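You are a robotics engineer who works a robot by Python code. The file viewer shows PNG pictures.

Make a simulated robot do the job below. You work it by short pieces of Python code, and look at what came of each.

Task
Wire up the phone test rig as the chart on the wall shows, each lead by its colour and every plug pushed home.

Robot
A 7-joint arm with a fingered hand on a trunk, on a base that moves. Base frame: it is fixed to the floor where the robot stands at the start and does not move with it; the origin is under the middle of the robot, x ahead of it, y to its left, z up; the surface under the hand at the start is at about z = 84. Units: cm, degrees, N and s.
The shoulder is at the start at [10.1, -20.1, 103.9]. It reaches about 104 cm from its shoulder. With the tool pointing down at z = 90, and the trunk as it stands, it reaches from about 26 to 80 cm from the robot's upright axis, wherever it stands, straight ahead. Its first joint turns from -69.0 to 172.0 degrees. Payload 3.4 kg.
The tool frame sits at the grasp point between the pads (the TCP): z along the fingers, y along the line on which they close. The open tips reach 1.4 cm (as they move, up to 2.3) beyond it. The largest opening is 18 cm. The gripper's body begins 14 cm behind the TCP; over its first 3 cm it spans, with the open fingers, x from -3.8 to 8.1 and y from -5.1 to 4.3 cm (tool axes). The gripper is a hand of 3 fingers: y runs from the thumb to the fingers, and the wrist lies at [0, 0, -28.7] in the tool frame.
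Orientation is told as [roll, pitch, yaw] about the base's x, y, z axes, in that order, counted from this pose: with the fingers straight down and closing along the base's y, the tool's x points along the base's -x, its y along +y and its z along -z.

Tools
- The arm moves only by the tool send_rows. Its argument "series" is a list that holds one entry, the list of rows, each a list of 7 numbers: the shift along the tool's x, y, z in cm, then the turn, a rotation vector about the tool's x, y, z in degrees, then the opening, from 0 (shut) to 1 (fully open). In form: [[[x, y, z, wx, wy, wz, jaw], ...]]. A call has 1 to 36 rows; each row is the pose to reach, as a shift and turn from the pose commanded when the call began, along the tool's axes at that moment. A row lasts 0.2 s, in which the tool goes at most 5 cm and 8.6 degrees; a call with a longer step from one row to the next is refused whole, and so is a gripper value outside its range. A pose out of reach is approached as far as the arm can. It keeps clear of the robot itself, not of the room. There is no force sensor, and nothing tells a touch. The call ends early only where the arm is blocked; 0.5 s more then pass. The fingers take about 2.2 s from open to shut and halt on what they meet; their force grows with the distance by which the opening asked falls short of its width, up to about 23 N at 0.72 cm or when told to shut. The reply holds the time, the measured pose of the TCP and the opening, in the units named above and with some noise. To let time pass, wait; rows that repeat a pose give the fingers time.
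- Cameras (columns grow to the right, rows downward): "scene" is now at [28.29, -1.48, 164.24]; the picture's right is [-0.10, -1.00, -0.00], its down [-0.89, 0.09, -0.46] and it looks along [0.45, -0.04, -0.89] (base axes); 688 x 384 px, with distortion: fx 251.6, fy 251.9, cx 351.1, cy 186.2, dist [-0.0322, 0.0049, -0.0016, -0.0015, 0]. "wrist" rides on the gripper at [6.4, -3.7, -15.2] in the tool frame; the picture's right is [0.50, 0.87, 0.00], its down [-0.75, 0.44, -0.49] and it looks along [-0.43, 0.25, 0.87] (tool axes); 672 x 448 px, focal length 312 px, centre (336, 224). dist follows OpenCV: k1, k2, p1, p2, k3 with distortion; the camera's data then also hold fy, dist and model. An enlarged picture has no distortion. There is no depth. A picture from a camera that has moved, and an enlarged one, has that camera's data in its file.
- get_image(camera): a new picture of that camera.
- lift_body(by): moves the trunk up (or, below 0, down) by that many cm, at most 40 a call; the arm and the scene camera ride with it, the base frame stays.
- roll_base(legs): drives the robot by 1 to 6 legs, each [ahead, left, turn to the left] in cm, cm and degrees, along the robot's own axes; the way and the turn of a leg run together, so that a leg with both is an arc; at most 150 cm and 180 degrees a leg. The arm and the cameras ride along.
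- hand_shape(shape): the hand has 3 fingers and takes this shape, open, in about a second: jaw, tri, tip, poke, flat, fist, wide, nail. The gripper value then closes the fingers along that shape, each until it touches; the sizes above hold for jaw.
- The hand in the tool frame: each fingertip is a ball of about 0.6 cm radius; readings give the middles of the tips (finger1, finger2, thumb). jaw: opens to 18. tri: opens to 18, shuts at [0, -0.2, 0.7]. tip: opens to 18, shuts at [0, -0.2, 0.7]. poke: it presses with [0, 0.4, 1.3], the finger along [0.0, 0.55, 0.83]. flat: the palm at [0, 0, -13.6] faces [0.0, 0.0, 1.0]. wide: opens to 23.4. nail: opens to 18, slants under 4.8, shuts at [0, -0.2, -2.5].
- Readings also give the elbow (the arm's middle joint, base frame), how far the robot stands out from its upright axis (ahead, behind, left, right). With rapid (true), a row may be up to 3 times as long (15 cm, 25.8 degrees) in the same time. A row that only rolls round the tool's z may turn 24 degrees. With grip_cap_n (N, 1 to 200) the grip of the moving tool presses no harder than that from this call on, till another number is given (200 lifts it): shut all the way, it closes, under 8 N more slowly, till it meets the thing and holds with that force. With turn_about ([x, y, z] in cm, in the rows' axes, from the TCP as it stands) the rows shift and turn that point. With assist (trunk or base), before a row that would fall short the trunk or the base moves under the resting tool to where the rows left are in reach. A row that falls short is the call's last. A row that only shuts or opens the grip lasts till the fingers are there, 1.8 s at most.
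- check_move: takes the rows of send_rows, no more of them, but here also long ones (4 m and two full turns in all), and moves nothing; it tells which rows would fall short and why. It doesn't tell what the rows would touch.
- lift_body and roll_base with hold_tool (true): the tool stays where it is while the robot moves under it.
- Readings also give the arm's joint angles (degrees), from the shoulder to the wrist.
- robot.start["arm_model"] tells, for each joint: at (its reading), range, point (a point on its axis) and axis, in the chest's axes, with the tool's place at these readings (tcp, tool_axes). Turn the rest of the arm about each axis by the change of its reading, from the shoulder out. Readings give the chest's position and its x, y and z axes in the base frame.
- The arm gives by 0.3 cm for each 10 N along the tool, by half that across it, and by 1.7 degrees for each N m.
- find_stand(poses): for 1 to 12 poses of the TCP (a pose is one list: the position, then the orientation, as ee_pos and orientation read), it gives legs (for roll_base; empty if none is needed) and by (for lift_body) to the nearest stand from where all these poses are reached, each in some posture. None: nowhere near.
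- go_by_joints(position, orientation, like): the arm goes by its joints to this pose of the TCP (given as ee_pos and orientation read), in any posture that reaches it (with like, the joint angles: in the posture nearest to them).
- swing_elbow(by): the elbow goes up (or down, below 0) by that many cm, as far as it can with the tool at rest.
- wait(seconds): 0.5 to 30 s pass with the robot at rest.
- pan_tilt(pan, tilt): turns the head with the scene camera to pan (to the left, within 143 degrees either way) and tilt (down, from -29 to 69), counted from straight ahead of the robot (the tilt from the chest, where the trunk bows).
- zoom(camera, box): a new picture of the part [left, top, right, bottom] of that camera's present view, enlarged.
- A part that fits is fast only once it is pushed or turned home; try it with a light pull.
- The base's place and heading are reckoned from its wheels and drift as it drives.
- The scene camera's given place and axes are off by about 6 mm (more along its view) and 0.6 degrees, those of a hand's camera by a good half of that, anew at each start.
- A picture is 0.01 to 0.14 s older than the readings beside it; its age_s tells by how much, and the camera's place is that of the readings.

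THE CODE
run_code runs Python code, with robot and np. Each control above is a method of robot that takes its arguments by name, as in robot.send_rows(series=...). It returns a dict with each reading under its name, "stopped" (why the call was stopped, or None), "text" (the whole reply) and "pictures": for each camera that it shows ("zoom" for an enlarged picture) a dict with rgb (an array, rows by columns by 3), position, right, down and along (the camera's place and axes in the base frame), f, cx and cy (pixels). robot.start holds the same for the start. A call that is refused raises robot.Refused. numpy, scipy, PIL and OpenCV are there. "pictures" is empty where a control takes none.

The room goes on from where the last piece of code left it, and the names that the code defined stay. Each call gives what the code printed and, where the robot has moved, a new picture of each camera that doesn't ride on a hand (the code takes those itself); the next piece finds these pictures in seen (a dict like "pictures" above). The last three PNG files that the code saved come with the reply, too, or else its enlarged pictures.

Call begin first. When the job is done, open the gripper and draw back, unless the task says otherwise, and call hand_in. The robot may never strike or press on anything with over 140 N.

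Request:
begin()

```text
The code runs in /workdir/runs/start0.
clock: 0.0
ee_pos: [39.69, -34.43, 110.34]
orientation: [0.2, 0.1, 0.0]
gripper_width: 18.0
shape: jaw
fingertips: [[8.31, 4.82, 0.75], [-8.26, 4.91, 0.78], [0.04, -9.65, 0.64]]
joint angles: [29.7, 136.3, 6.1, 103.3, -40.5, 98.0, 103.7]
elbow: [6.59, -46.48, 131.85]
trunk travel left (down, up): [-15.0, 39.2]
robot x, y, heading: [-0.16, -0.45, -0.1]
stands out: [48.8, 26.6, 24.9, 55.1]
chest position: [8.56, -0.48, 104.66]
chest axes: [[0.9614, 0.0014, -0.2752], [0.0, 1.0, 0.005], [0.2752, -0.0048, 0.9614]]
head pan, tilt: [-5.6, 62.7]
at 0 s; pictures: scene
```

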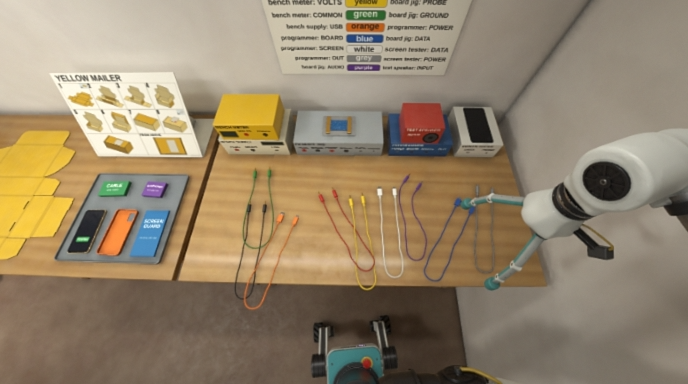

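```python
print(robot.start.keys())
print(robot.start['arm_model'])
from PIL import Image
def save(p,name):
    Image.fromarray(p['rgb']).save(name)
r=robot.zoom(camera='scene',box=[200,80,510,180])
save(r['pictures']['zoom'],'a.png')
print({k:v for k,v in r['pictures']['zoom'].items() if k!='rgb'}, r['pictures']['zoom']['rgb'].shape)
r=robot.zoom(camera='scene',box=[210,150,520,320])
save(r['pictures']['zoom'],'b.png')
r=robot.get_image(camera='wrist')
save(r['pictures']['wrist'],'c.png')
print(r['text'])
```

```text
dict_keys(['stopped', 'text', 'clock', 'ee_pos', 'orientation', 'gripper_width', 'shape', 'fingertips', 'joint angles', 'elbow', 'trunk travel left (down, up)', 'robot x, y, heading', 'stands out', 'chest position', 'chest axes', 'head pan, tilt', 'pictures', 'arm_model'])
{'at': [29.69, 136.35, 6.12, 103.33, -40.53, 97.98, 103.66], 'range': [[-66.0, 170.0], [-23.0, 147.0], [-147.0, 147.0], [2.0, 144.0], [-164.0, 164.0], [-115.0, 115.0], [-172.0, 172.0]], 'point': [[1.72, -12.08, -0.14], [1.71, -19.57, -0.1], [-2.46, -27.5, 7.18], [-9.53, -45.75, 25.97], [0.03, -45.16, 32.88], [19.96, -33.04, 42.01], [21.48, -33.09, 36.72]], 'axis': [[-0.0014, -1.0, 0.0048], [-0.8673, -0.0012, -0.4978], [-0.3612, -0.6867, 0.6309], [-0.4332, 0.7226, 0.5386], [0.8868, 0.2349, 0.398], [-0.2246, 0.9717, -0.0732], [0.277, -0.0083, -0.9608]], 'slides': [False, False, False, False, False, False, False], 'tcp': [27.91, -33.28, 14.41], 'tool_axes': [[-0.9609, 0.0002, -0.277], [0.0025, 1.0, -0.0079], [0.277, -0.0083, -0.9608]]}
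{'position': array([ 28.29,  -1.48, 164.24]), 'right': array([-0.0982, -0.9952, -0.0047]), 'down': array([-0.8858,  0.0896, -0.4554]), 'along': array([ 0.4536, -0.0405, -0.8903]), 'f': 549.6, 'cx': 333.8, 'cy': 315.4, 'age_s': 0.063} (382, 688, 3)
taken
at 0 s; pictures: a.png, b.png, c.png
```

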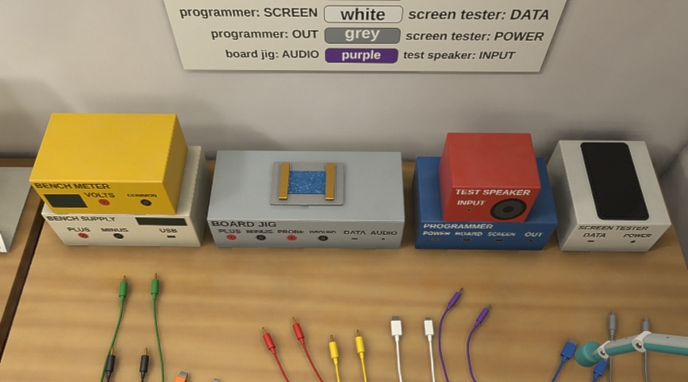

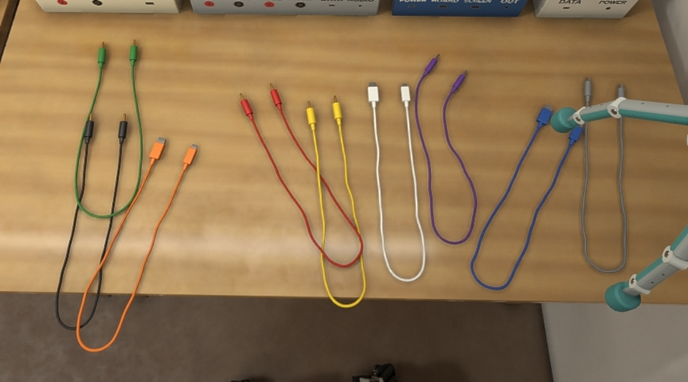

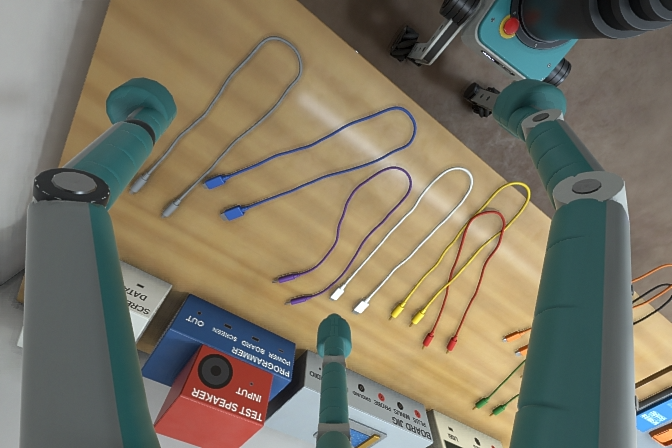

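```python
r=robot.pan_tilt(pan=-5,tilt=30)
print(r['text'])
r=robot.zoom(camera='scene',box=[240,60,500,260])
save(r['pictures']['zoom'],'a.png')
```

```text
clock: 1.4
ee_pos: [39.71, -34.44, 110.37]
orientation: [0.3, 0.1, 0.0]
gripper_width: 18.0
shape: jaw
fingertips: [[8.31, 4.82, 0.75], [-8.26, 4.91, 0.78], [0.04, -9.65, 0.64]]
joint angles: [29.6, 136.4, 6.1, 103.2, -40.5, 98.0, 103.6]
elbow: [6.59, -46.48, 131.85]
trunk travel left (down, up): [-15.0, 39.2]
robot x, y, heading: [-0.16, -0.45, -0.1]
stands out: [48.9, 26.6, 24.9, 55.1]
chest position: [8.55, -0.48, 104.66]
chest axes: [[0.9614, 0.0014, -0.2752], [0.0, 1.0, 0.005], [0.2752, -0.0048, 0.9614]]
head pan, tilt: [-5.1, 29.9]
at 1 s; pictures: scene, a.png
```

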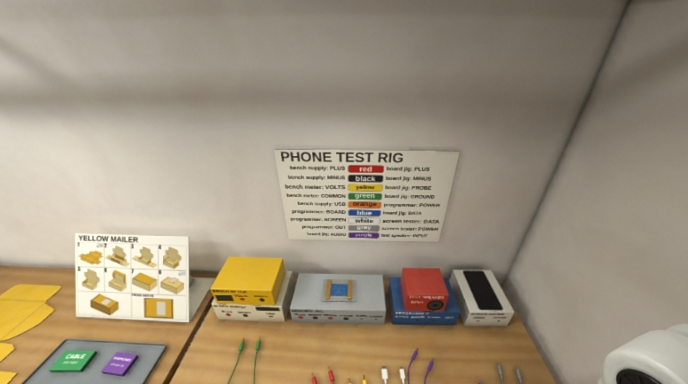

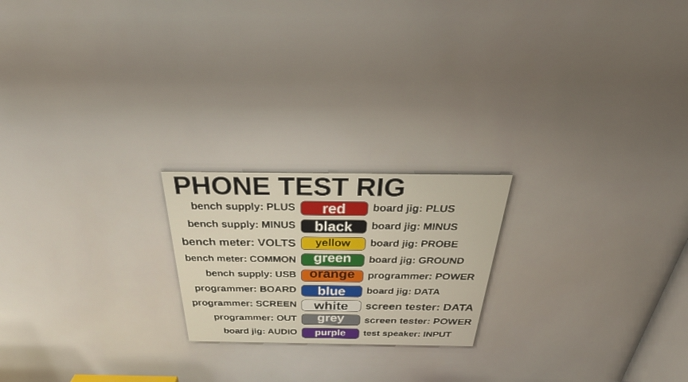

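```python
r=robot.zoom(camera='scene',box=[270,140,470,250])
save(r['pictures']['zoom'],'a.png')
r=robot.pan_tilt(pan=-5,tilt=55)
r=robot.zoom(camera='scene',box=[205,120,355,200])
save(r['pictures']['zoom'],'b.png')
r=robot.zoom(camera='scene',box=[360,120,510,200])
save(r['pictures']['zoom'],'c.png')
```

```text
at 3 s; pictures: scene, a.png, b.png, c.png
```

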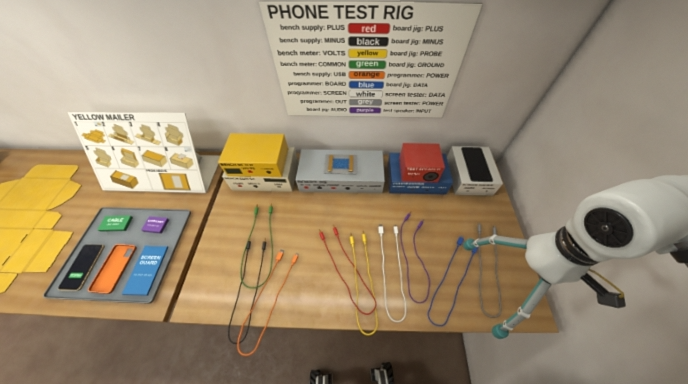

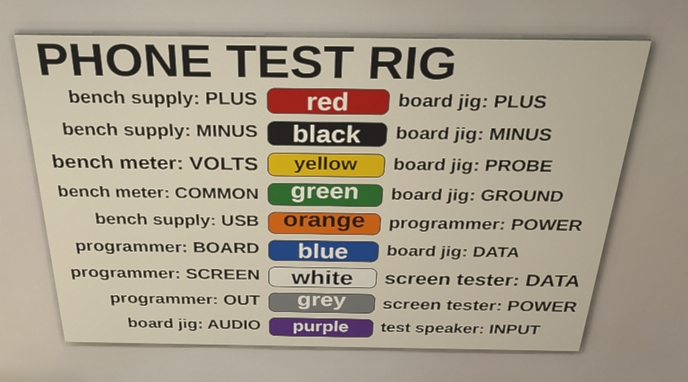

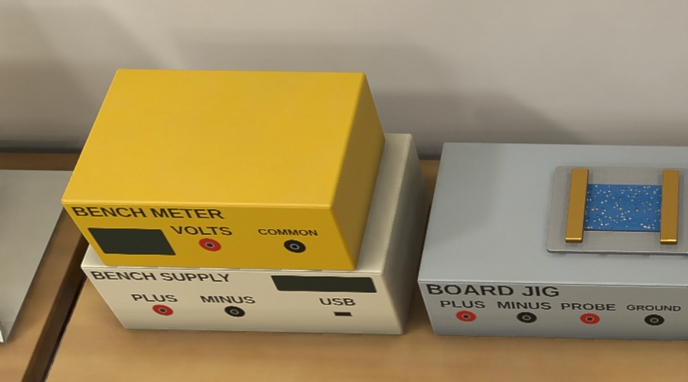

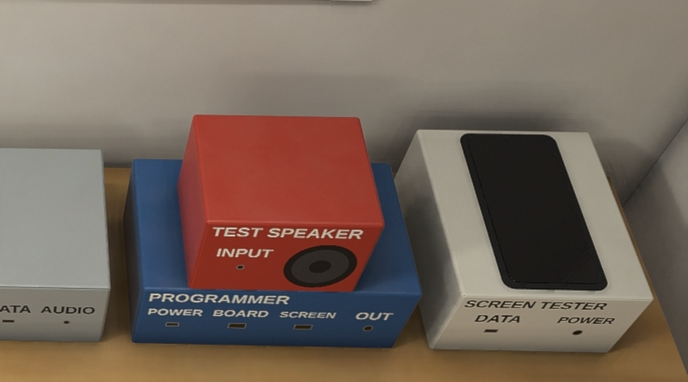

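```python
import time, cv2
from scipy.spatial.transform import Rotation as Rot
np.set_printoptions(precision=2,suppress=True,linewidth=150)
R0=np.diag([-1.,1,-1])
def ori2R(o): return Rot.from_euler('xyz',o,degrees=True).as_matrix()@R0
def R2ori(R): return Rot.from_matrix(R@R0.T).as_euler('xyz',degrees=True)
def ray(p,u,v):
    if 'dist' in p and p['dist'] is not None:
        K=np.array([[p['f'],0,p['cx']],[0,p.get('fy',p['f']),p['cy']],[0,0,1]])
        x,y=cv2.undistortPoints(np.array([[[u,v]]],float),K,np.array(p['dist'],float))[0,0]
    else:
        x,y=(u-p['cx'])/p['f'],(v-p['cy'])/p['f']
    d=x*np.array(p['right'])+y*np.array(p['down'])+np.array(p['along'])
    return np.array(p['position'],float),d/np.linalg.norm(d)
def onz(p,u,v,z):
    o,d=ray(p,u,v); return o+d*(z-o[2])/d[2]
def onx(p,u,v,x):
    o,d=ray(p,u,v); return o+d*(x-o[0])/d[0]
def proj(p,P):
    q=np.array(P,float)-p['position']
    x,y,z=q@p['right'],q@p['down'],q@p['along']
    if 'dist' in p and p['dist'] is not None:
        K=np.array([[p['f'],0,p['cx']],[0,p.get('fy',p['f']),p['cy']],[0,0,1]])
        return cv2.projectPoints(np.array([[x,y,z]]),np.zeros(3),np.zeros(3),K,np.array(p['dist'],float))[0][0,0]
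    return np.array([p['cx']+p['f']*x/z,p['cy']+p['f']*y/z])
def tri(rays):
    A=np.zeros((3,3));b=np.zeros(3)
    for o,d in rays:
        M=np.eye(3)-np.outer(d,d);A+=M;b+=M@o
    P=np.linalg.solve(A,b)
    return P,[float(np.linalg.norm((np.eye(3)-np.outer(d,d))@(P-o))) for o,d in rays]
s=seen['scene']
print({k:v for k,v in s.items() if k!='rgb'})
for n,(u,v) in dict(tableFR=(559,332),tableFL=(170,321),supplyBL=(231,190),supplyBR=(291,191),jigBL=(299,192),jigBR=(382,193),progBL=(389,193),progBR=(447,194),stBL=(456,194),stBR=(495,195),green=(257,210),red=(322,236),grey=(497,232)).items():
    print(n,onz(s,u,v,84))
print('wall floor',onz(s,464,335,0),onz(s,471,383,0))
for sh in ['tip','tri','nail','jaw']:
    r=robot.hand_shape(shape=sh); print(sh,r['fingertips'],r['gripper_width'])
```

```text
{'position': array([ 29.22,  -1.5 , 165.18]), 'right': array([-0.09, -1.  , -0.  ]), 'down': array([-0.82,  0.08, -0.57]), 'along': array([ 0.57, -0.05, -0.82]), 'f': 251.6, 'cx': 351.1, 'cy': 186.2, 'fy': 251.9, 'dist': array([-0.03,  0.  , -0.  , -0.  ,  0.  ]), 'model': 'radial', 'age_s': 0.069}
tableFR [ 29.28 -60.9   84.  ]
tableFL [42.4  50.72 84.  ]
supplyBL [87.81 40.91 84.  ]
supplyBR [85.22 17.36 84.  ]
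jigBL [84.47 14.25 84.  ]
jigBR [ 81.08 -17.67  84.  ]
progBL [ 80.83 -20.36  84.  ]
progBR [ 78.29 -42.62  84.  ]
stBL [ 77.96 -46.11  84.  ]
stBR [ 76.07 -61.16  84.  ]
green [77.83 29.57 84.  ]
red [65.39  5.79 84.  ]
grey [ 61.07 -55.53  84.  ]
wall floor [ 33.97 -66.28   0.  ] [ 11.88 -62.76   0.  ]
tip [[8.31, 4.82, 0.75], [-8.26, 4.91, 0.78], [0.04, -9.65, 0.64]] 18.0
tri [[8.31, 4.82, 0.75], [-8.26, 4.91, 0.78], [0.04, -9.65, 0.64]] 18.0
nail [[8.31, 4.82, 0.75], [-8.26, 4.91, 0.78], [0.04, -9.65, 0.64]] 18.0
jaw [[8.31, 4.82, 0.75], [-8.26, 4.91, 0.78], [0.04, -9.65, 0.64]] 18.0
at 6 s; pictures: scene
```

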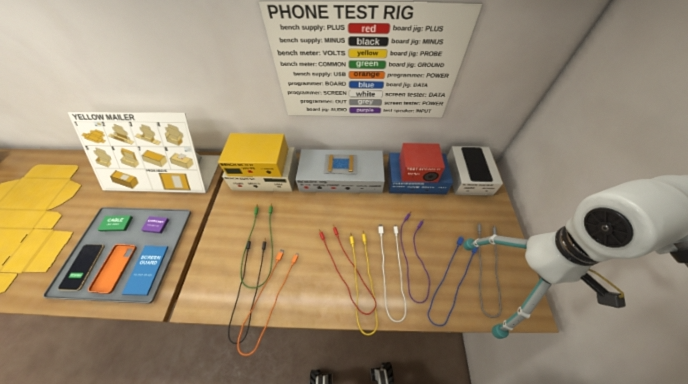

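```python
def grip(j,**k):
    return robot.send_rows(series=[[[0,0,0,0,0,0,j]]],**k)
ims=[]
for sh in ['jaw','tri','tip','nail']:
    robot.hand_shape(shape=sh)
    for j in [0.3,0.15,0.08,0.0]:
        r=grip(j); 
        r=robot.wait(seconds=0.5)
        print(sh,j,r['fingertips'],r['gripper_width'])
        if j==0.08:
            w=robot.get_image(camera='wrist')['pictures']['wrist']
            z=robot.zoom(camera='scene',box=[440,170,640,340])['pictures']['zoom']
            ims.append((w['rgb'],z['rgb']))
Image.fromarray(np.vstack([np.hstack([ims[0][0],ims[1][0]]),np.hstack([ims[2][0],ims[3][0]])])).save('a.png')
Image.fromarray(np.vstack([np.hstack([ims[0][1],ims[1][1]]),np.hstack([ims[2][1],ims[3][1]])])).save('b.png')
```

```text
jaw 0.3 [[2.8, 1.6, 0.71], [-2.75, 1.55, 0.7], [-0.01, -3.32, 0.72]] 5.32
jaw 0.15 [[1.73, 0.91, 0.69], [-1.73, 0.92, 0.74], [-0.03, -1.95, 0.74]] 2.64
jaw 0.08 [[1.2, 0.7, 0.67], [-1.19, 0.63, 0.67], [0.01, -1.28, 0.72]] 1.39
jaw 0.0 [[0.39, 0.45, 0.66], [-0.37, 0.4, 0.63], [-0.05, -0.27, 0.61]] 0.0
tri 0.3 [[2.91, 1.67, 0.67], [-2.95, 1.71, 0.79], [0.0, -3.34, 0.77]] 5.45
tri 0.15 [[1.72, 0.97, 0.63], [-1.74, 1.0, 0.68], [0.04, -1.96, 0.73]] 2.71
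tri 0.08 [[1.02, 0.58, 0.75], [-1.07, 0.65, 0.71], [0.02, -1.4, 0.74]] 1.39
tri 0.0 [[0.41, 0.24, 0.75], [-0.35, 0.29, 0.72], [-0.06, -0.2, 0.69]] 0.0
tip 0.3 [[2.81, 1.55, 0.76], [-2.78, 1.62, 0.65], [0.0, -3.33, 0.66]] 5.41
tip 0.15 [[1.66, 1.0, 0.72], [-1.67, 0.95, 0.73], [-0.01, -2.05, 0.66]] 2.72
tip 0.08 [[1.1, 0.55, 0.69], [-1.16, 0.64, 0.71], [-0.01, -1.3, 0.66]] 1.27
tip 0.0 [[0.39, 0.35, 0.74], [-0.39, 0.3, 0.67], [-0.01, -0.24, 0.56]] 0.02
nail 0.3 [[2.95, 1.65, -1.58], [-2.88, 1.75, -1.54], [0.02, -3.41, -1.56]] 5.43
nail 0.15 [[1.67, 1.01, -2.44], [-1.69, 0.92, -2.47], [0.08, -1.91, -2.48]] 2.69
nail 0.08 [[1.24, 0.72, -2.51], [-1.21, 0.73, -2.48], [0.05, -1.33, -2.44]] 1.46
nail 0.0 [[0.35, 0.28, -2.58], [-0.38, 0.36, -2.55], [0.03, -0.35, -2.58]] 0.0
at 44 s; pictures: scene, a.png, b.png
```

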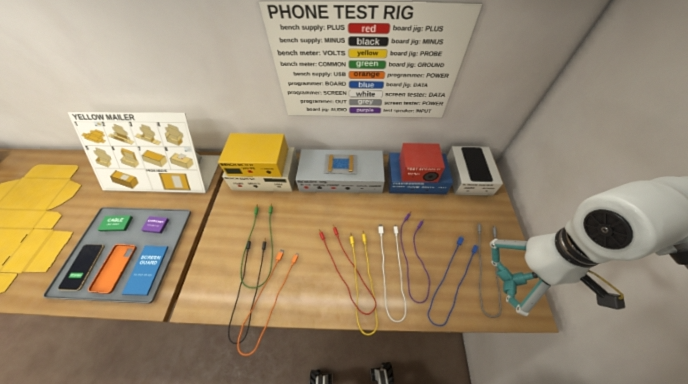

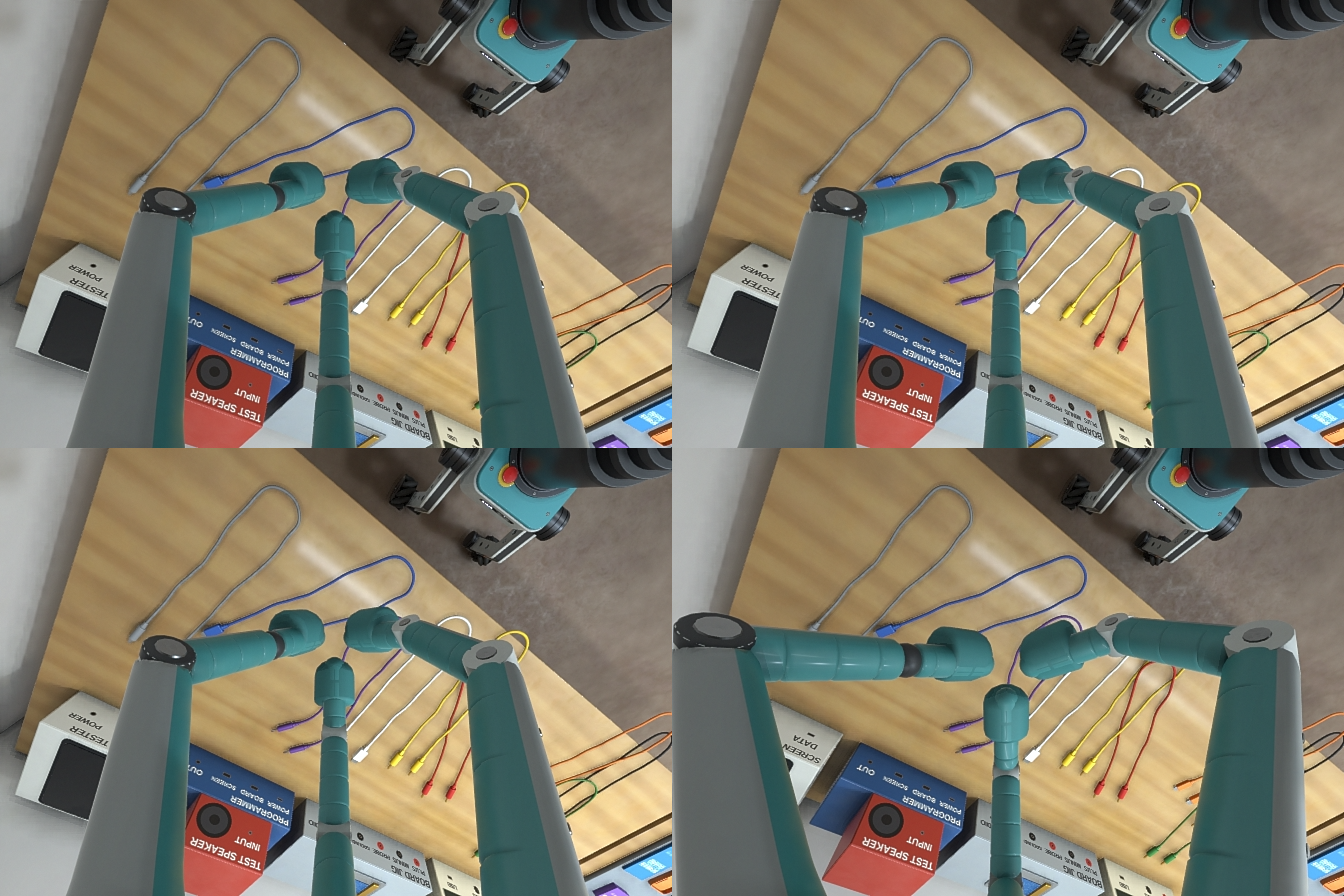

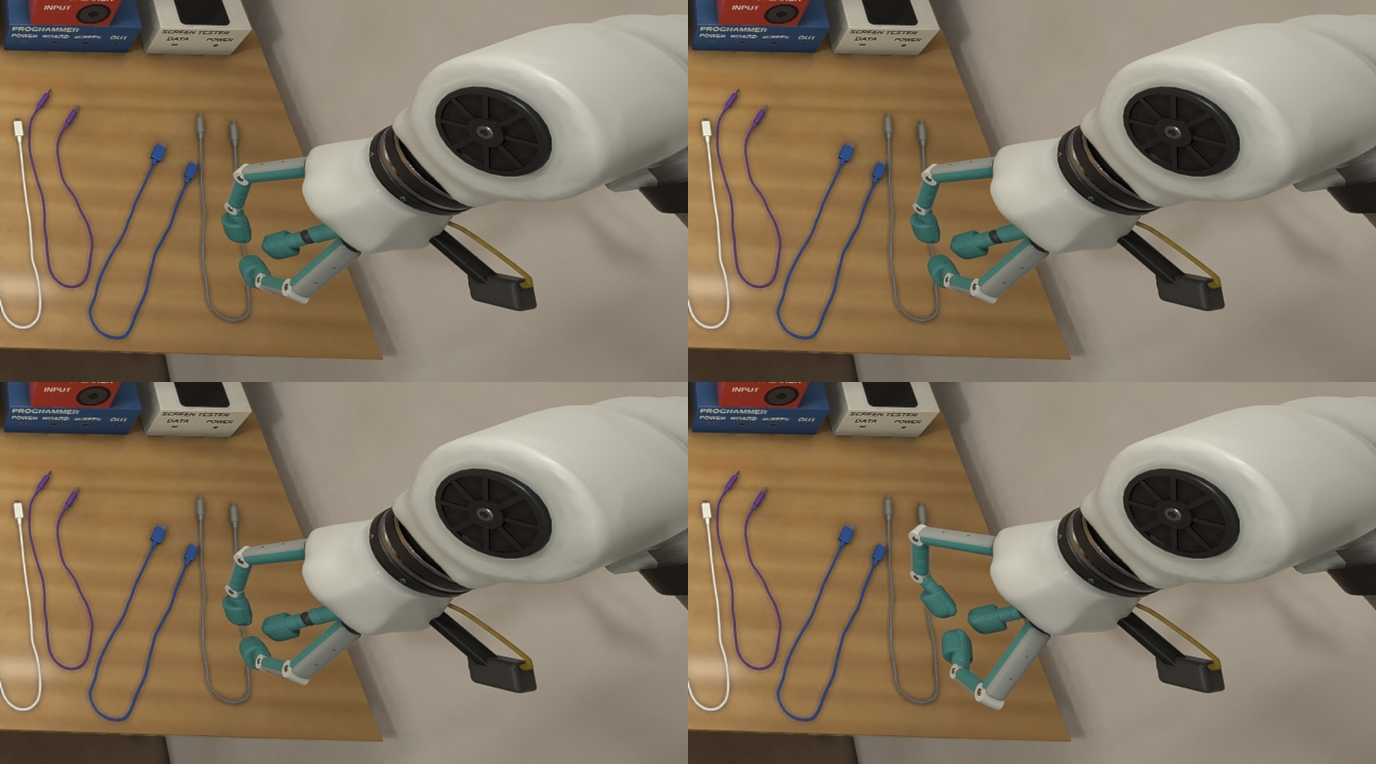

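```python
robot.hand_shape(shape='jaw')
r=grip(0.06); r=robot.wait(seconds=0.5); print(r['fingertips'])
w=robot.get_image(camera='wrist')['pictures']['wrist']
print({k:(list(v) if hasattr(v,'__len__') and k!='model' else v) for k,v in w.items() if k!='rgb'})
z=robot.zoom(camera='wrist',box=[130,110,430,310])['pictures']['zoom']
save(z,'a.png')
print({k:(list(v) if hasattr(v,'__len__') and k!='model' else v) for k,v in z.items() if k!='rgb'})
P=np.array(r['ee_pos']);R=ori2R(r['orientation'])
print(R.T@(w['position']-P), R.T@w['right'],R.T@w['down'],R.T@w['along'])
def in_tool_plane(p,u,v,P,R,n):
    o,d=ray(p,u,v);o=R.T@(o-P);d=R.T@d
    return o-d*(o@n)/(d@n)
for uv in [(168,203),(278,193),(323,182),(100,448),(140,448),(185,448)]:
    print(uv,in_tool_plane(w,*uv,P,R,np.array([1.,0,0])))
```

```text
[[0.96, 0.55, 0.75], [-0.98, 0.57, 0.74], [-0.02, -1.18, 0.7]]
{'position': [np.float64(33.13), np.float64(-38.08), np.float64(125.44)], 'right': [np.float64(-0.4986), np.float64(0.8669), np.float64(0.0031)], 'down': [np.float64(0.7556), np.float64(0.4328), np.float64(0.4917)], 'along': [np.float64(0.425), np.float64(0.2475), np.float64(-0.8707)], 'f': 312.5, 'cx': 336.0, 'cy': 224.0, 'age_s': 0.088}
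{'position': [np.float64(33.13), np.float64(-38.08), np.float64(125.44)], 'right': [np.float64(-0.4986), np.float64(0.8669), np.float64(0.0031)], 'down': [np.float64(0.7556), np.float64(0.4328), np.float64(0.4917)], 'along': [np.float64(0.425), np.float64(0.2475), np.float64(-0.8707)], 'f': 700.0, 'cx': 461.4, 'cy': 255.4, 'age_s': 0.088}
[  6.49  -3.76 -15.1 ] [0.5  0.87 0.  ] [-0.75  0.44 -0.49] [-0.43  0.24  0.87]
(168, 203) [ 0.  -6.3 -6. ]
(278, 193) [ 0.   -3.19 -1.67]
(323, 182) [ 0.   -0.98  2.48]
(100, 448) [  0.    -4.24 -12.6 ]
(140, 448) [  0.    -3.7  -12.47]
(185, 448) [  0.    -3.03 -12.32]
at 48 s; pictures: scene, a.png
```

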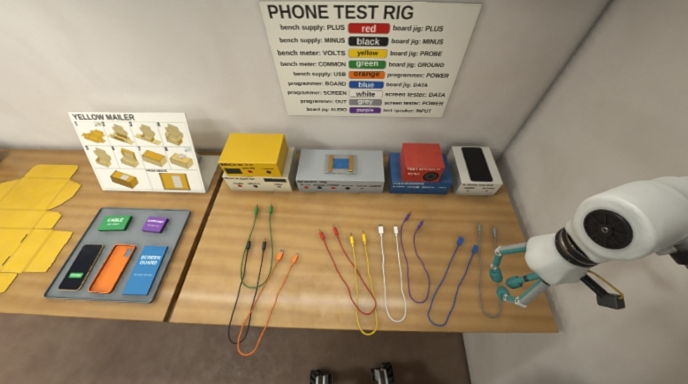

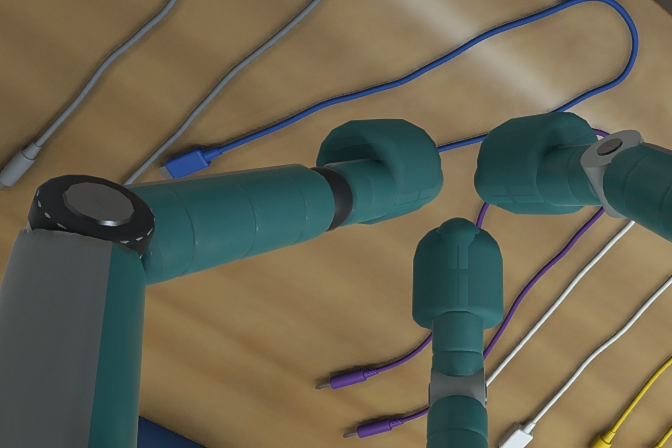

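```python
S=dict(P=np.array([39.7,-34.43,110.35]),R=ori2R([0.2,0.1,0]),j=0.06,last=r)
YAW=-6.55
def Rz(a): return Rot.from_euler('z',a,degrees=True).as_matrix()
def Ry(a): return Rot.from_euler('y',a,degrees=True).as_matrix()
def Rx(a): return Rot.from_euler('x',a,degrees=True).as_matrix()
def Rtool(yaw,th,spin=-30):
    return Rz(yaw)@Ry(-th)@Rz(spin)@R0
def meas(r): return np.array(r['ee_pos'],float),ori2R(r['orientation'])
def resync(r):
    S['P'],S['R']=meas(r); S['last']=r
def rows_to(way,step,rstep,P0,R0_,j0):
    out=[];P,R,j=P0,R0_,j0
    for (P1,R1,j1) in way:
        rv=Rot.from_matrix(R.T@R1).as_rotvec()
        n=max(1,int(np.ceil(np.linalg.norm(P1-P)/step-1e-6)),int(np.ceil(np.degrees(np.linalg.norm(rv))/rstep-1e-6)))
        for i in range(1,n+1):
            out.append((P+(P1-P)*i/n,R@Rot.from_rotvec(rv*i/n).as_matrix(),j1))
        P,R,j=P1,R1,j1
    return out
def enc(poses):
    return [[*map(float,S['R'].T@(P-S['P'])),*map(float,Rot.from_matrix(S['R'].T@R).as_rotvec(degrees=True)),float(j)] for P,R,j in poses]
def run_poses(poses,**k):
    r=None
    while poses:
        ch,poses=poses[:36],poses[36:]
        r=robot.send_rows(series=[enc(ch)],**k)
        S['last']=r;S['j']=ch[-1][2]
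        if r['stopped']:
            print('STOPPED',r['stopped'],r['text'][:300]);resync(r);return r
        S['P'],S['R']=ch[-1][0].copy(),ch[-1][1].copy()
    return r
def move(P=None,R=None,j=None,step=2.5,rstep=5,**k):
    P=S['P'] if P is None else np.array(P,float);R=S['R'] if R is None else R;j=S['j'] if j is None else j
    return run_poses(rows_to([(P,R,j)],step,rstep,S['P'],S['R'],S['j']),**k)
def check(P,R):
    ps=rows_to([(np.array(P,float),R,S['j'])],5,8,S['P'],S['R'],S['j'])
    return robot.check_move(series=[enc(ps[:36])])['text']
def st(r=None):
    r=r or S['last'];P,R=meas(r)
    print('P',P,'err',P-S['P'],'rerr',Rot.from_matrix(R@S['R'].T).as_rotvec(degrees=True),'w',r['gripper_width'],'elbow',r['elbow'],'q',r['joint angles'])
print(check([62,-10,115],Rtool(YAW,45)))
r=move([62,-10,115],Rtool(YAW,45));st()
def wpic(box=None):
    return robot.get_image(camera='wrist')['pictures']['wrist'] if box is None else robot.zoom(camera='wrist',box=[float(b) for b in box])['pictures']['zoom']
def flip(p):
    q=dict(p);h,w=p['rgb'].shape[:2]
    q['rgb']=np.ascontiguousarray(p['rgb'][::-1,::-1]);q['right']=-p['right'];q['down']=-p['down'];q['cx']=w-1-p['cx'];q['cy']=h-1-p['cy'];return q
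w=flip(wpic());save(w,'a.png')
```

```text
would fall short: row 8 (row 8: joint 2, 7 at its end (1 is at the shoulder); short by 4.1 cm and 7.0 degrees; another posture of the arm reaches the last pose; with assist the robot looks for a place from which the rows are in reach)
fingertips at the last pose, as now bent (base frame): [[62.0, -8.8, 114.1], [63.1, -10.0, 115.3], [61.7, -10.9, 114.1]]
P [ 58.95 -12.89 114.58] err [-3.05 -2.89 -0.42] rerr [-1.22  5.74  4.32] w 1.04 elbow [18.07, -39.3, 136.82] q [6.0, 147.2, 44.0, 105.1, -61.8, 66.6, 172.6]
at 51 s; pictures: scene, a.png
```

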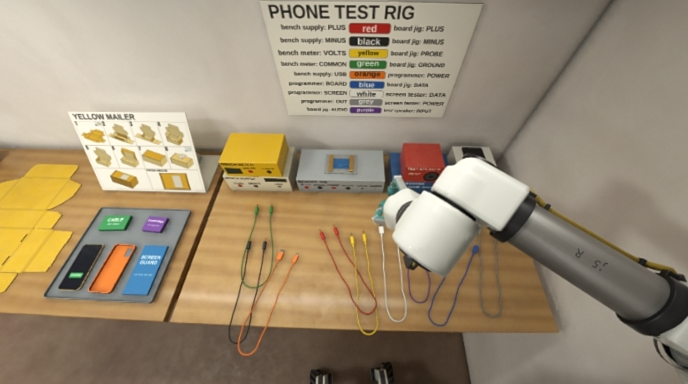

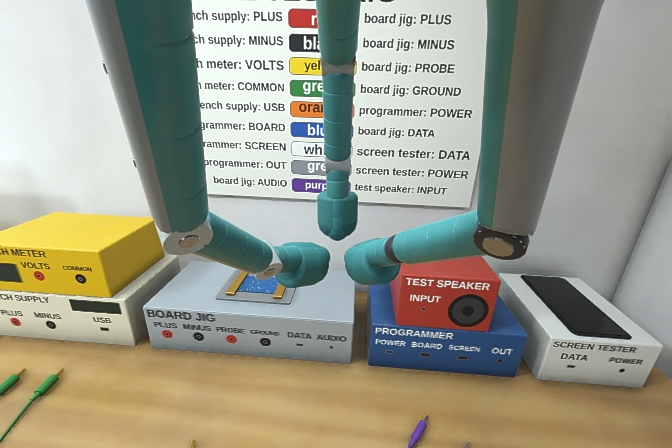

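```python
print(S['last']['text'])
resync(S['last'])
AM=robot.start['arm_model']
q0=np.array(AM['at']);QR=np.array(AM['range']);AP=np.array(AM['point']);AX=np.array(AM['axis']);AX/=np.linalg.norm(AX,axis=1)[:,None]
def fk_chest(q):
    R=np.eye(3);t=np.zeros(3);pts=[];axs=[]
    for i in range(7):
        pts.append(R@AP[i]+t);axs.append(R@AX[i])
        Ri=Rot.from_rotvec(AX[i]*np.radians(q[i]-q0[i])).as_matrix()
        t=R@(AP[i]-Ri@AP[i])+t;R=R@Ri
    return R@np.array(AM['tcp'])+t,R@np.array(AM['tool_axes']).T,np.array(pts),np.array(axs)
def chest(r): return np.array(r['chest position']),np.array(r['chest axes']).T
def fk(q,ch):
    c,C=ch;P,R,pts,axs=fk_chest(q)
    return c+C@P,C@R,c+pts@C.T,axs@C.T
r=S['last'];P,R,pts,axs=fk(r['joint angles'],chest(r));print(P,R2ori(R),pts)
from scipy.optimize import least_squares
def ik(P,R,ch,qs,wq=0.002):
    qs=np.clip(qs,QR[:,0]+0.1,QR[:,1]-0.1)
    def f(q):
        p,r,_,_=fk(q,ch)
        return np.r_[p-P,Rot.from_matrix(r@R.T).as_rotvec(degrees=True)*0.5,wq*(q-qs)]
    s=least_squares(f,qs,bounds=(QR[:,0],QR[:,1]),max_nfev=60)
    return s.x,np.linalg.norm(s.fun[:6])
def iks(P,R,ch,n=30):
    rng=np.random.default_rng(0);out=[]
    for i in range(n):
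        q,e=ik(np.array(P,float),R,ch,rng.uniform(QR[:,0],QR[:,1]),0.0005)
        if e<0.05:
            out.append((np.min(np.minimum(q-QR[:,0],QR[:,1]-q)),q,fk(q,ch)[2][3]))
    out.sort(key=lambda x:-x[0]);return out
t=time.time()
for P in [(62,-10,115),(80,-20,88),(60,-20,85)]:
    print(P)
    for m,q,e in iks(P,Rtool(YAW,45),chest(r),20)[:8]: print('  ',round(m),q.round(),e.round())
print(time.time()-t)
```

```text
clock: 50.9
ee_pos: [58.95, -12.89, 114.58]
orientation: [20.7, -34.3, -38.0]
gripper_width: 1.04
shape: jaw
fingertips: [[0.96, 0.55, 0.75], [-0.98, 0.57, 0.74], [-0.02, -1.18, 0.7]]
joint angles: [6.0, 147.2, 44.0, 105.1, -61.8, 66.6, 172.6]
elbow: [18.07, -39.3, 136.82]
out of reach, approached as far as the arm can: row 13 (row 13: joint 2, 7 at its end (1 is at the shoulder); short by 1.7 cm and 3.0 degrees)
joints allow a turn about the tool's z of: [0.0, -350.0]
trunk travel left (down, up): [-15.0, 39.2]
robot x, y, heading: [-0.15, -0.45, -0.1]
stands out: [61.7, 26.4, 24.9, 48.0]
chest position: [8.49, -0.29, 104.66]
chest axes: [[0.9615, 0.0009, -0.2749], [0.0, 1.0, 0.0034], [0.2749, -0.0033, 0.9615]]
head pan, tilt: [-5.1, 55.1]
[ 58.67 -12.28 114.69] [ 20.5  -34.57 -37.83] [[ 10.11 -12.37 104.01]
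 [ 10.11 -19.86 104.03]
 [ 11.76 -26.1  113.6 ]
 [ 18.1  -38.78 136.73]
 [ 27.24 -31.95 139.77]
 [ 40.44 -10.86 136.84]
 [ 43.93 -11.14 132.6 ]]
(62, -10, 115)
   3 [ 130.   37.  -68.  125.   81. -112.   28.] [ 39. -40. 119.]
   2 [ -5. 145.  63. 125.  99. -73.  28.] [ 23. -40. 134.]
   0 [ -15.  143.   71.  103.  -83.   82. -172.] [ 28. -40. 132.]
   0 [ 141.   38.  -77.  103.  -98.  103. -172.] [ 36. -41. 123.]
   0 [ -13.  144.   68.  103.  -81.   80. -172.] [ 27. -40. 132.]
   0 [ -1. 147.  58. 125. 101. -69.  27.] [ 22. -38. 136.]
   0 [ -13.  144.   68.  103.  -81.   80. -172.] [ 27. -40. 132.]
   0 [ 127.   35.  -64.  125.   80. -115.   28.] [ 40. -40. 117.]
(80, -20, 88)
   25 [ 84.  43. -62. 113.  38. -90.   5.] [ 39. -44.  94.]
   18 [ 74.  35. -48. 112.  30. -97.  -4.] [ 39. -40.  88.]
   12 [  78.   38.  -38.  100. -143.   93.  160.] [ 39. -42.  92.]
   4 [ -37.  142.   49.   95. -107.   50. -168.] [ 37. -42. 121.]
   0 [ -32.  147.   40.   95. -102.   43. -166.] [ 36. -39. 125.]
   0 [-29. 147.  30. 115.  54. -43.  45.] [ 36. -39. 125.]
   0 [  96.   46.  -64.   98. -131.   82.  172.] [ 39. -46. 100.]
   0 [ 62. -23.  25. 111. 154.  99.  93.] [38. -6. 81.]
(60, -20, 85)
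   10 [ -27.  131.   47.  134. -120.   65. -143.] [ 30. -48. 122.]
   10 [ 140.   57. -118.  134. -122.   74. -151.] [ 30. -50. 116.]
   10 [ 117.   62.  -92.  134. -125.   84. -159.] [ 31. -52. 108.]
   2 [  87.   60.  -58.  135. -130.   95. -170.] [ 31. -52.  99.]
   1 [  54.   41.  -17.  137. -145.  114.  166.] [ 31. -44.  83.]
   0 [  53.   39.  -15.  138. -146.  115.  164.] [ 31. -43.  82.]
   0 [  59.   46.  -24.  137. -141.  110.  172.] [ 31. -47.  86.]
   0 [  59.   46.  -24.  137. -141.  110.  172.] [ 31. -47.  86.]
14.24715256690979
at 51 s; pictures: none, as the robot has not moved
```

```python
def rod(a,t):
    x,y,z=a;K=np.array([[0,-z,y],[z,0,-x],[-y,x,0]]);return np.eye(3)+np.sin(t)*K+(1-np.cos(t))*K@K
TCP0=np.array(AM['tcp']);TA0=np.array(AM['tool_axes']).T
def fk_chest(q):
    R=np.eye(3);t=np.zeros(3);pts=np.zeros((7,3));axs=np.zeros((7,3))
    for i in range(7):
        pts[i]=R@AP[i]+t;axs[i]=R@AX[i]
        Ri=rod(AX[i],np.radians(q[i]-q0[i]))
        t=R@(AP[i]-Ri@AP[i])+t;R=R@Ri
    return R@TCP0+t,R@TA0,pts,axs
def rlog(M):
    return cv2.Rodrigues(np.ascontiguousarray(M))[0][:,0]
def ik(P,R,ch,qs,it=60):
    q=np.clip(np.array(qs,float),QR[:,0],QR[:,1])
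    for k in range(it):
        p,r,pts,axs=fk(q,ch)
        e=np.r_[P-p,30*rlog(R@r.T)]
        if np.linalg.norm(e)<0.01:break
        J=np.vstack([np.cross(axs,p-pts).T,30*axs.T])
        free=np.ones(7,bool)
        for _ in range(2):
            Jf=J*free
            dq=Jf.T@np.linalg.solve(Jf@Jf.T+1.0*np.eye(6),e)
            hit=((q<=QR[:,0])&(dq<0))|((q>=QR[:,1])&(dq>0))
            if not hit.any():break
            free&=~hit
        dq=np.degrees(dq);m=np.abs(dq).max()
        if m>20:dq*=20/m
        q=np.clip(q+dq,QR[:,0],QR[:,1])
    return q,np.linalg.norm(e)
def iks(P,R,ch,n=30):
    rng=np.random.default_rng(0);out=[]
    for i in range(n):
        q,e=ik(np.array(P,float),R,ch,rng.uniform(QR[:,0],QR[:,1]),40)
        if e<0.05: out.append((np.min(np.minimum(q-QR[:,0],QR[:,1]-q)),q,fk(q,ch)[2][3]))
    out.sort(key=lambda x:-x[0]);return out
def run_poses(poses,**k):
    r=None
    while poses:
        ch,poses=poses[:36],poses[36:]
        r=robot.send_rows(series=[enc(ch)],**k)
        S['last']=r;S['j']=ch[-1][2]
        if r['stopped'] or 'out of reach' in r['text']:
            print('STOPPED',r['stopped'],[l for l in r['text'].split('\n') if 'reach' in l or 'block' in l]);resync(r);S['ok']=False;return r
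        S['P'],S['R']=ch[-1][0].copy(),ch[-1][1].copy()
    S['ok']=True
    return r
for sp in [0,-30,30,90,-90,180]:
    Rs=Rtool(90,80,sp)
    print(sp,[(round(m),q.round(),e.round()) for m,q,e in iks([50,5,122],Rs,chest(r),20)[:2]])
print(check([50,5,122],Rtool(90,70,-90)))
```

```text
0 [(40, array([ 88.,  35., -28., 104., -62.,  68.,  70.]), array([ 42., -41.,  97.])), (35, array([112.,  55., -70., 109., -29.,  46.,  46.]), array([ 34., -50., 108.]))]
-30 [(33, array([124.,  58., -85., 111., -18.,  42.,  66.]), array([ 32., -51., 112.])), (33, array([125.,  58., -86., 111., -17.,  42.,  65.]), array([ 32., -51., 112.]))]
30 [(37, array([102.,  50., -54., 107., -41.,  52.,  25.]), array([ 37., -48., 104.])), (37, array([103.,  50., -55., 107., -40.,  51.,  25.]), array([ 37., -48., 104.]))]
90 [(40, array([ 89.,  37., -31., 104., -60.,  66., -22.]), array([ 41., -41.,  97.])), (39, array([ 91.,  39., -35., 105., -56.,  63., -24.]), array([ 41., -43.,  99.]))]
-90 [(35, array([111.,  54., -67., 108., -31.,  47., 137.]), array([ 35., -49., 107.])), (28, array([ 142.,   58., -108.,  114.,    0.,   39.,  110.]), array([ 29., -51., 117.]))]
180 [(40, array([  87.,   33.,  -26.,  104.,  -63.,   70., -109.]), array([ 42., -40.,  96.])), (39, array([  91.,   40.,  -36.,  105.,  -55.,   62., -114.]), array([ 40., -43.,  99.]))]
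every row is in reach
fingertips at the last pose, as now bent (base frame): [[49.1, 5.9, 122.2], [51.1, 5.9, 122.2], [50.1, 5.3, 120.5]]
at 51 s; pictures: scene
```

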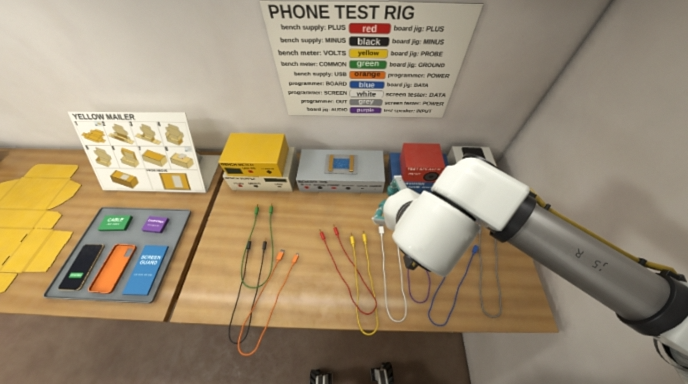

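```python
r=move([50,5,122],Rtool(90,70,-90));st()
r=robot.pan_tilt(pan=5,tilt=62)
s=r['pictures']['scene']
u,v=proj(s,S['P'])
z=robot.zoom(camera='scene',box=[u-30,v-32,u+85,v+32])['pictures']['zoom'];save(z,'a.png')
z1=z;r1=r
print(z['f'],z['cx'],z['cy'],proj(z,S['P']))
P,R=meas(r)
for t in r['fingertips']: print(proj(z,P+R@np.array(t)))
```

```text
P [ 50.     4.87 121.73] err [ 0.   -0.13 -0.27] rerr [-0.1 -0.2 -0. ] w 1.04 elbow [29.93, -49.35, 119.68] q [-33.2, 126.3, 73.0, 107.7, -11.3, 46.9, 124.3]
Traceback (most recent call last):
  File "code10", line 4, in <module>
    s=r['pictures']['scene']
      ~~~~~~~~~~~~~^^^^^^^^^
KeyError: 'scene'
at 56 s; pictures: scene
```

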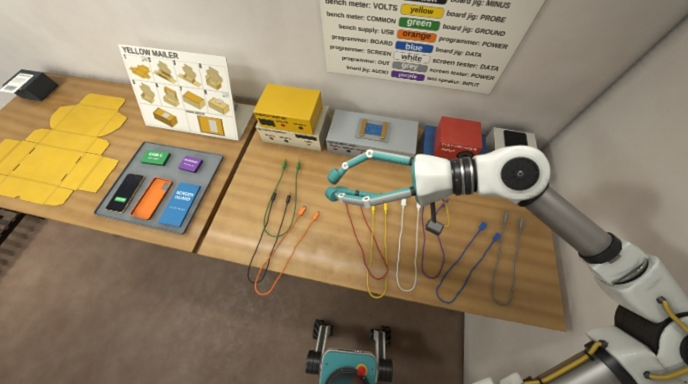

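```python
def spic(box=None):
    return robot.get_image(camera='scene')['pictures']['scene'] if box is None else robot.zoom(camera='scene',box=[float(b) for b in box])['pictures']['zoom']
s=spic()
u,v=proj(s,S['P'])
z=spic([u-20,v-45,u+130,v+39]);save(z,'a.png')
z1=z;r1=r
print(z['f'],z['cx'],z['cy'],proj(z,S['P']),np.linalg.norm(z['position']-S['P']))
P,R=meas(r)
for t in r['fingertips']: print(proj(z,P+R@np.array(t)))
z=spic([u-20,v-20,u+40,v+14]);save(z,'b.png');print(z['f'])
for t in r['fingertips']: print(proj(z,P+R@np.array(t)))
print(R.T@(z['position']-P))
```

```text
1136.6 168.1 193.2 [ 93.13 204.16] 47.56604986752632
[ 72.88 220.51]
[ 78.59 179.2 ]
[ 93.37 217.72]
2829.4
[181.38 265.99]
[195.57 163.14]
[232.37 259.04]
[ 21.31  38.29 -19.29]
at 56 s; pictures: a.png, b.png
```

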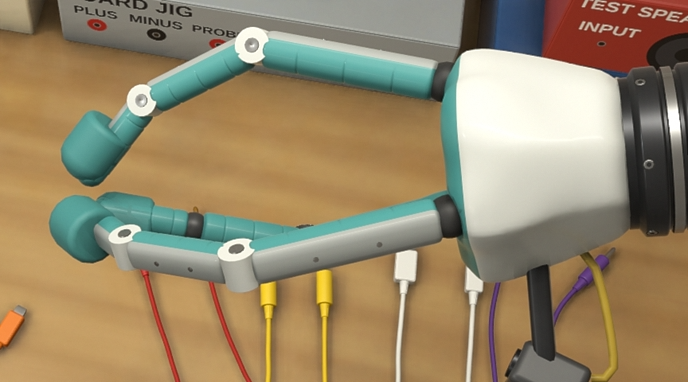

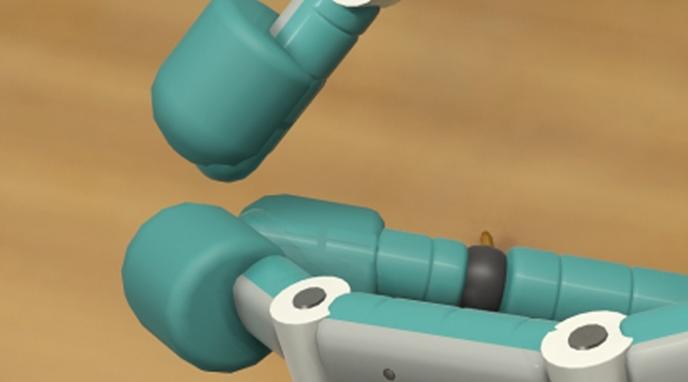

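```python
CH={0:chest(r)}
for k in [10,20,30]:
    r=robot.lift_body(by=10);resync(r);CH[k]=chest(r)
    print(k,r['chest position'],r['chest axes'],r['ee_pos'],r['elbow'],r['stands out'],r['trunk travel left (down, up)'])
```

```text
10 [4.09, -0.55, 114.55] [[0.9919, 0.0006, -0.1269], [-0.0001, 1.0, 0.0043], [0.1269, -0.0042, 0.9919]] [50.33, 4.83, 131.77] [21.16, -44.09, 139.72] [56.2, 26.5, 24.9, 53.6] [-25.0, 29.2]
20 [1.49, -0.49, 124.4] [[0.9992, 0.0002, -0.0392], [-0.0001, 1.0, 0.0041], [0.0392, -0.0041, 0.9992]] [50.18, 4.86, 141.79] [18.99, -41.23, 152.84] [56.2, 26.6, 24.9, 50.2] [-35.0, 19.2]
30 [0.56, -0.39, 134.64] [[1.0, 0.0, -0.0071], [0.0, 1.0, 0.004], [0.0071, -0.004, 1.0]] [50.11, 5.01, 151.7] [18.36, -40.2, 163.24] [56.2, 26.6, 24.9, 49.2] [-45.0, 9.2]
at 61 s; pictures: scene
```

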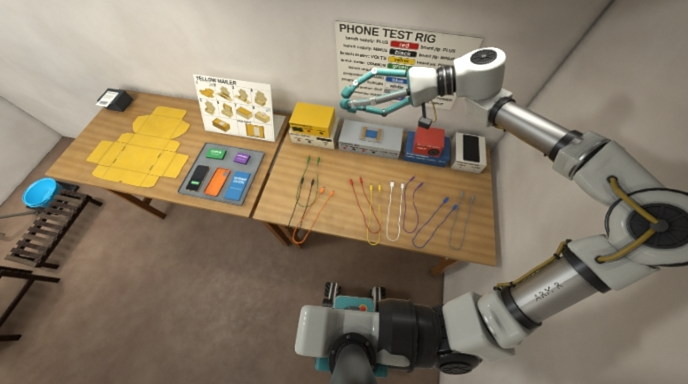

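```python
def best(P,R,ch,seeds,zmin=100):
    b=None
    for qs in seeds:
        q,e=ik(np.array(P,float),R,ch,qs,50)
        if e>0.05: continue
        # null-space climb
        for it in range(25):
            p,rr,pts,axs=fk(q,ch);J=np.vstack([np.cross(axs,p-pts).T,30*axs.T]);n=np.linalg.svd(J)[2][-1]
            def sc(q):
                return min(np.min(np.minimum(q-QR[:,0],QR[:,1]-q)),3*(fk(q,ch)[2][3][2]-zmin))
            c=[ik(np.array(P,float),R,ch,q+s*n,5) for s in (8,-8)]
            c=[x[0] for x in c if x[1]<0.1]
            c=max(c+[q],key=sc)
            if c is q:break
            q=c
        if b is None or sc(q)>b[0]: b=(sc(q),q,fk(q,ch)[2][3])
    return b
seedsA=[[60,45,-50,100,40,-60,j7] for j7 in (-120,0,120)]
seedsB=[[60,60,-50,100,-130,60,j7] for j7 in (-120,0,120)]
t=time.time()
for k in [10,20]:
  for sp in [-30,90,-150]:
    print('lift',k,'spin',sp)
    for P in [(80,-15,88),(80,-35,88),(60,-25,85)]:
        for nm,sd in (('A',seedsA),('B',seedsB)):
            b=best(P,Rtool(0,40,sp),CH[k],sd)
            if b: print('  ',P,nm,round(b[0]),b[1].round(),b[2].round())
print(time.time()-t)
```

```text
lift 10 spin -30
   (80, -15, 88) A 42 [  99.   40. -105.  101.   49.  -62.   17.] [ 37. -42. 114.]
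   (80, -15, 88) B 11 [  75.   36.  -58.   85. -136.   76.  160.] [ 37. -40. 104.]
   (80, -35, 88) A 43 [  99.   58. -104.   98.   56.  -50.   -4.] [ 29. -51. 114.]
   (80, -35, 88) B 27 [  84.   56.  -74.   78. -114.   57.  145.] [ 29. -50. 110.]
   (60, -25, 85) A 7 [ 53.  66. -63. 137.  31. -77.  10.] [ 20. -54. 102.]
   (60, -25, 85) B 10 [ 132.   58. -137.  122. -127.   51. -160.] [ 26. -52. 125.]
lift 10 spin 90
   (80, -15, 88) A 42 [  99.   40. -105.  101.   49.  -62. -103.] [ 37. -42. 114.]
   (80, -15, 88) B 46 [ 101.   38.  -98.   82. -118.   59.   55.] [ 38. -41. 116.]
   (80, -35, 88) A 43 [  99.   58. -104.   98.   56.  -50. -124.] [ 29. -51. 114.]
   (80, -35, 88) B 46 [ 101.   56. -100.   77. -104.   48.   28.] [ 30. -50. 115.]
   (60, -25, 85) A 7 [  54.   66.  -63.  137.   31.  -77. -110.] [ 20. -54. 103.]
   (60, -25, 85) B 21 [ 122.   63. -124.  123. -127.   56.   73.] [ 24. -53. 121.]
lift 10 spin -150
   (80, -15, 88) A 37 [  96.   40. -101.  101.   48.  -63.  135.] [ 37. -42. 113.]
   (80, -15, 88) B 46 [ 101.   38.  -98.   82. -118.   59.  -65.] [ 38. -41. 116.]
   (80, -35, 88) A 43 [  99.   58. -104.   98.   56.  -50.  116.] [ 29. -51. 114.]
   (80, -35, 88) B 46 [ 101.   56. -100.   77. -104.   48.  -92.] [ 30. -50. 115.]
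   (60, -25, 85) A 7 [ 53.  66. -63. 137.  31. -77. 130.] [ 20. -54. 102.]
   (60, -25, 85) B 21 [ 122.   63. -124.  123. -127.   56.  -47.] [ 24. -53. 121.]
lift 20 spin -30
   (80, -15, 88) A 48 [ 80.  36. -99.  90.  39. -56.  15.] [ 35. -40. 116.]
   (80, -15, 88) B 18 [  59.   30.  -50.   76. -146.   68.  154.] [ 33. -37. 107.]
   (80, -35, 88) A 51 [ 78.  52. -96.  87.  49. -44.  -5.] [ 28. -49. 118.]
   (80, -35, 88) B 34 [  63.   49.  -59.   68. -122.   52.  138.] [ 28. -47. 112.]
   (60, -25, 85) A 19 [  91.   62. -127.  125.   18.  -55.   37.] [ 23. -53. 122.]
   (60, -25, 85) B 17 [ 106.   55. -129.  114. -140.   48. -155.] [ 27. -50. 128.]
lift 20 spin 90
   (80, -15, 88) A 48 [  80.   36.  -99.   90.   39.  -56. -105.] [ 35. -40. 116.]
   (80, -15, 88) B 43 [  90.   33. -103.   73. -121.   48.   56.] [ 37. -38. 122.]
   (80, -35, 88) A 47 [  79.   52.  -97.   87.   49.  -43. -125.] [ 28. -49. 118.]
   (80, -35, 88) B 55 [  81.   51.  -90.   67. -109.   41.   25.] [ 29. -48. 119.]
   (60, -25, 85) A 19 [  91.   62. -127.  125.   18.  -55.  -83.] [ 23. -53. 122.]
   (60, -25, 85) B 24 [  93.   61. -111.  114. -140.   53.   75.] [ 25. -52. 123.]
lift 20 spin -150
   (80, -15, 88) A 40 [ 76.  35. -94.  90.  38. -58. 132.] [ 35. -40. 115.]
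   (80, -15, 88) B 43 [  90.   33. -103.   73. -121.   48.  -64.] [ 37. -38. 122.]
   (80, -35, 88) A 51 [ 78.  52. -96.  87.  49. -44. 115.] [ 28. -49. 118.]
   (80, -35, 88) B 55 [  81.   51.  -90.   67. -109.   41.  -95.] [ 29. -48. 119.]
   (60, -25, 85) A 19 [ 35.  59. -61. 125.  20. -69. 127.] [ 17. -52. 106.]
   (60, -25, 85) B 24 [  93.   61. -111.  114. -140.   53.  -45.] [ 25. -52. 123.]
5.8138108253479
at 61 s; pictures: none, as the robot has not moved
```

```python
r=robot.lift_body(by=-10);resync(r)
r=robot.roll_base(legs=[[0,30,0],[0,0,-6.45]]);resync(r);print(r['robot x, y, heading'],r['stopped'])
B=Rz(YAW)  # bench -> base
def b2w(p): return B@np.array(p,float)
def w2b(p): return B.T@np.array(p,float)
print(w2b(r['ee_pos']),w2b([*r['robot x, y, heading'][:2],0]))
Pt=b2w([72,10,115]);Rt=Rtool(YAW,40,90)
q,e=ik(Pt,Rt,chest(r),[80,45,-98,90,45,-50,-110]);print(q,e)
r=robot.go_by_joints(position=list(map(float,Pt)),orientation=list(map(float,R2ori(Rt))),like=list(map(float,q)));resync(r);print(r['text'])
r=robot.pan_tilt(pan=0,tilt=55)
save(wpic(),'a.png')
```

```text
[-0.3, 29.89, -6.2] None
[ 46.52  36.69 141.67] [-3.71 29.66  0.  ]
[ 102.93   47.41  -90.96  105.2    64.49  -73.96 -117.82] 4.775700535573889e-05
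clock: 72.2
ee_pos: [72.69, 1.77, 115.1]
orientation: [-40.2, -0.2, 83.3]
gripper_width: 1.04
shape: jaw
fingertips: [[0.96, 0.55, 0.75], [-0.98, 0.57, 0.74], [-0.02, -1.18, 0.7]]
joint angles: [101.5, 46.1, -88.9, 106.1, 62.9, -76.5, -116.3]
elbow: [26.57, -18.83, 129.38]
trunk travel left (down, up): [-35.0, 19.3]
robot x, y, heading: [-0.29, 29.91, -6.2]
stands out: [77.3, 29.0, 26.8, 53.2]
chest position: [1.47, 29.13, 124.72]
chest axes: [[0.9936, -0.1062, -0.0388], [0.1065, 0.9943, 0.0043], [0.0381, -0.0084, 0.9992]]
head pan, tilt: [4.9, 62.1]
at 73 s; pictures: scene, a.png
```

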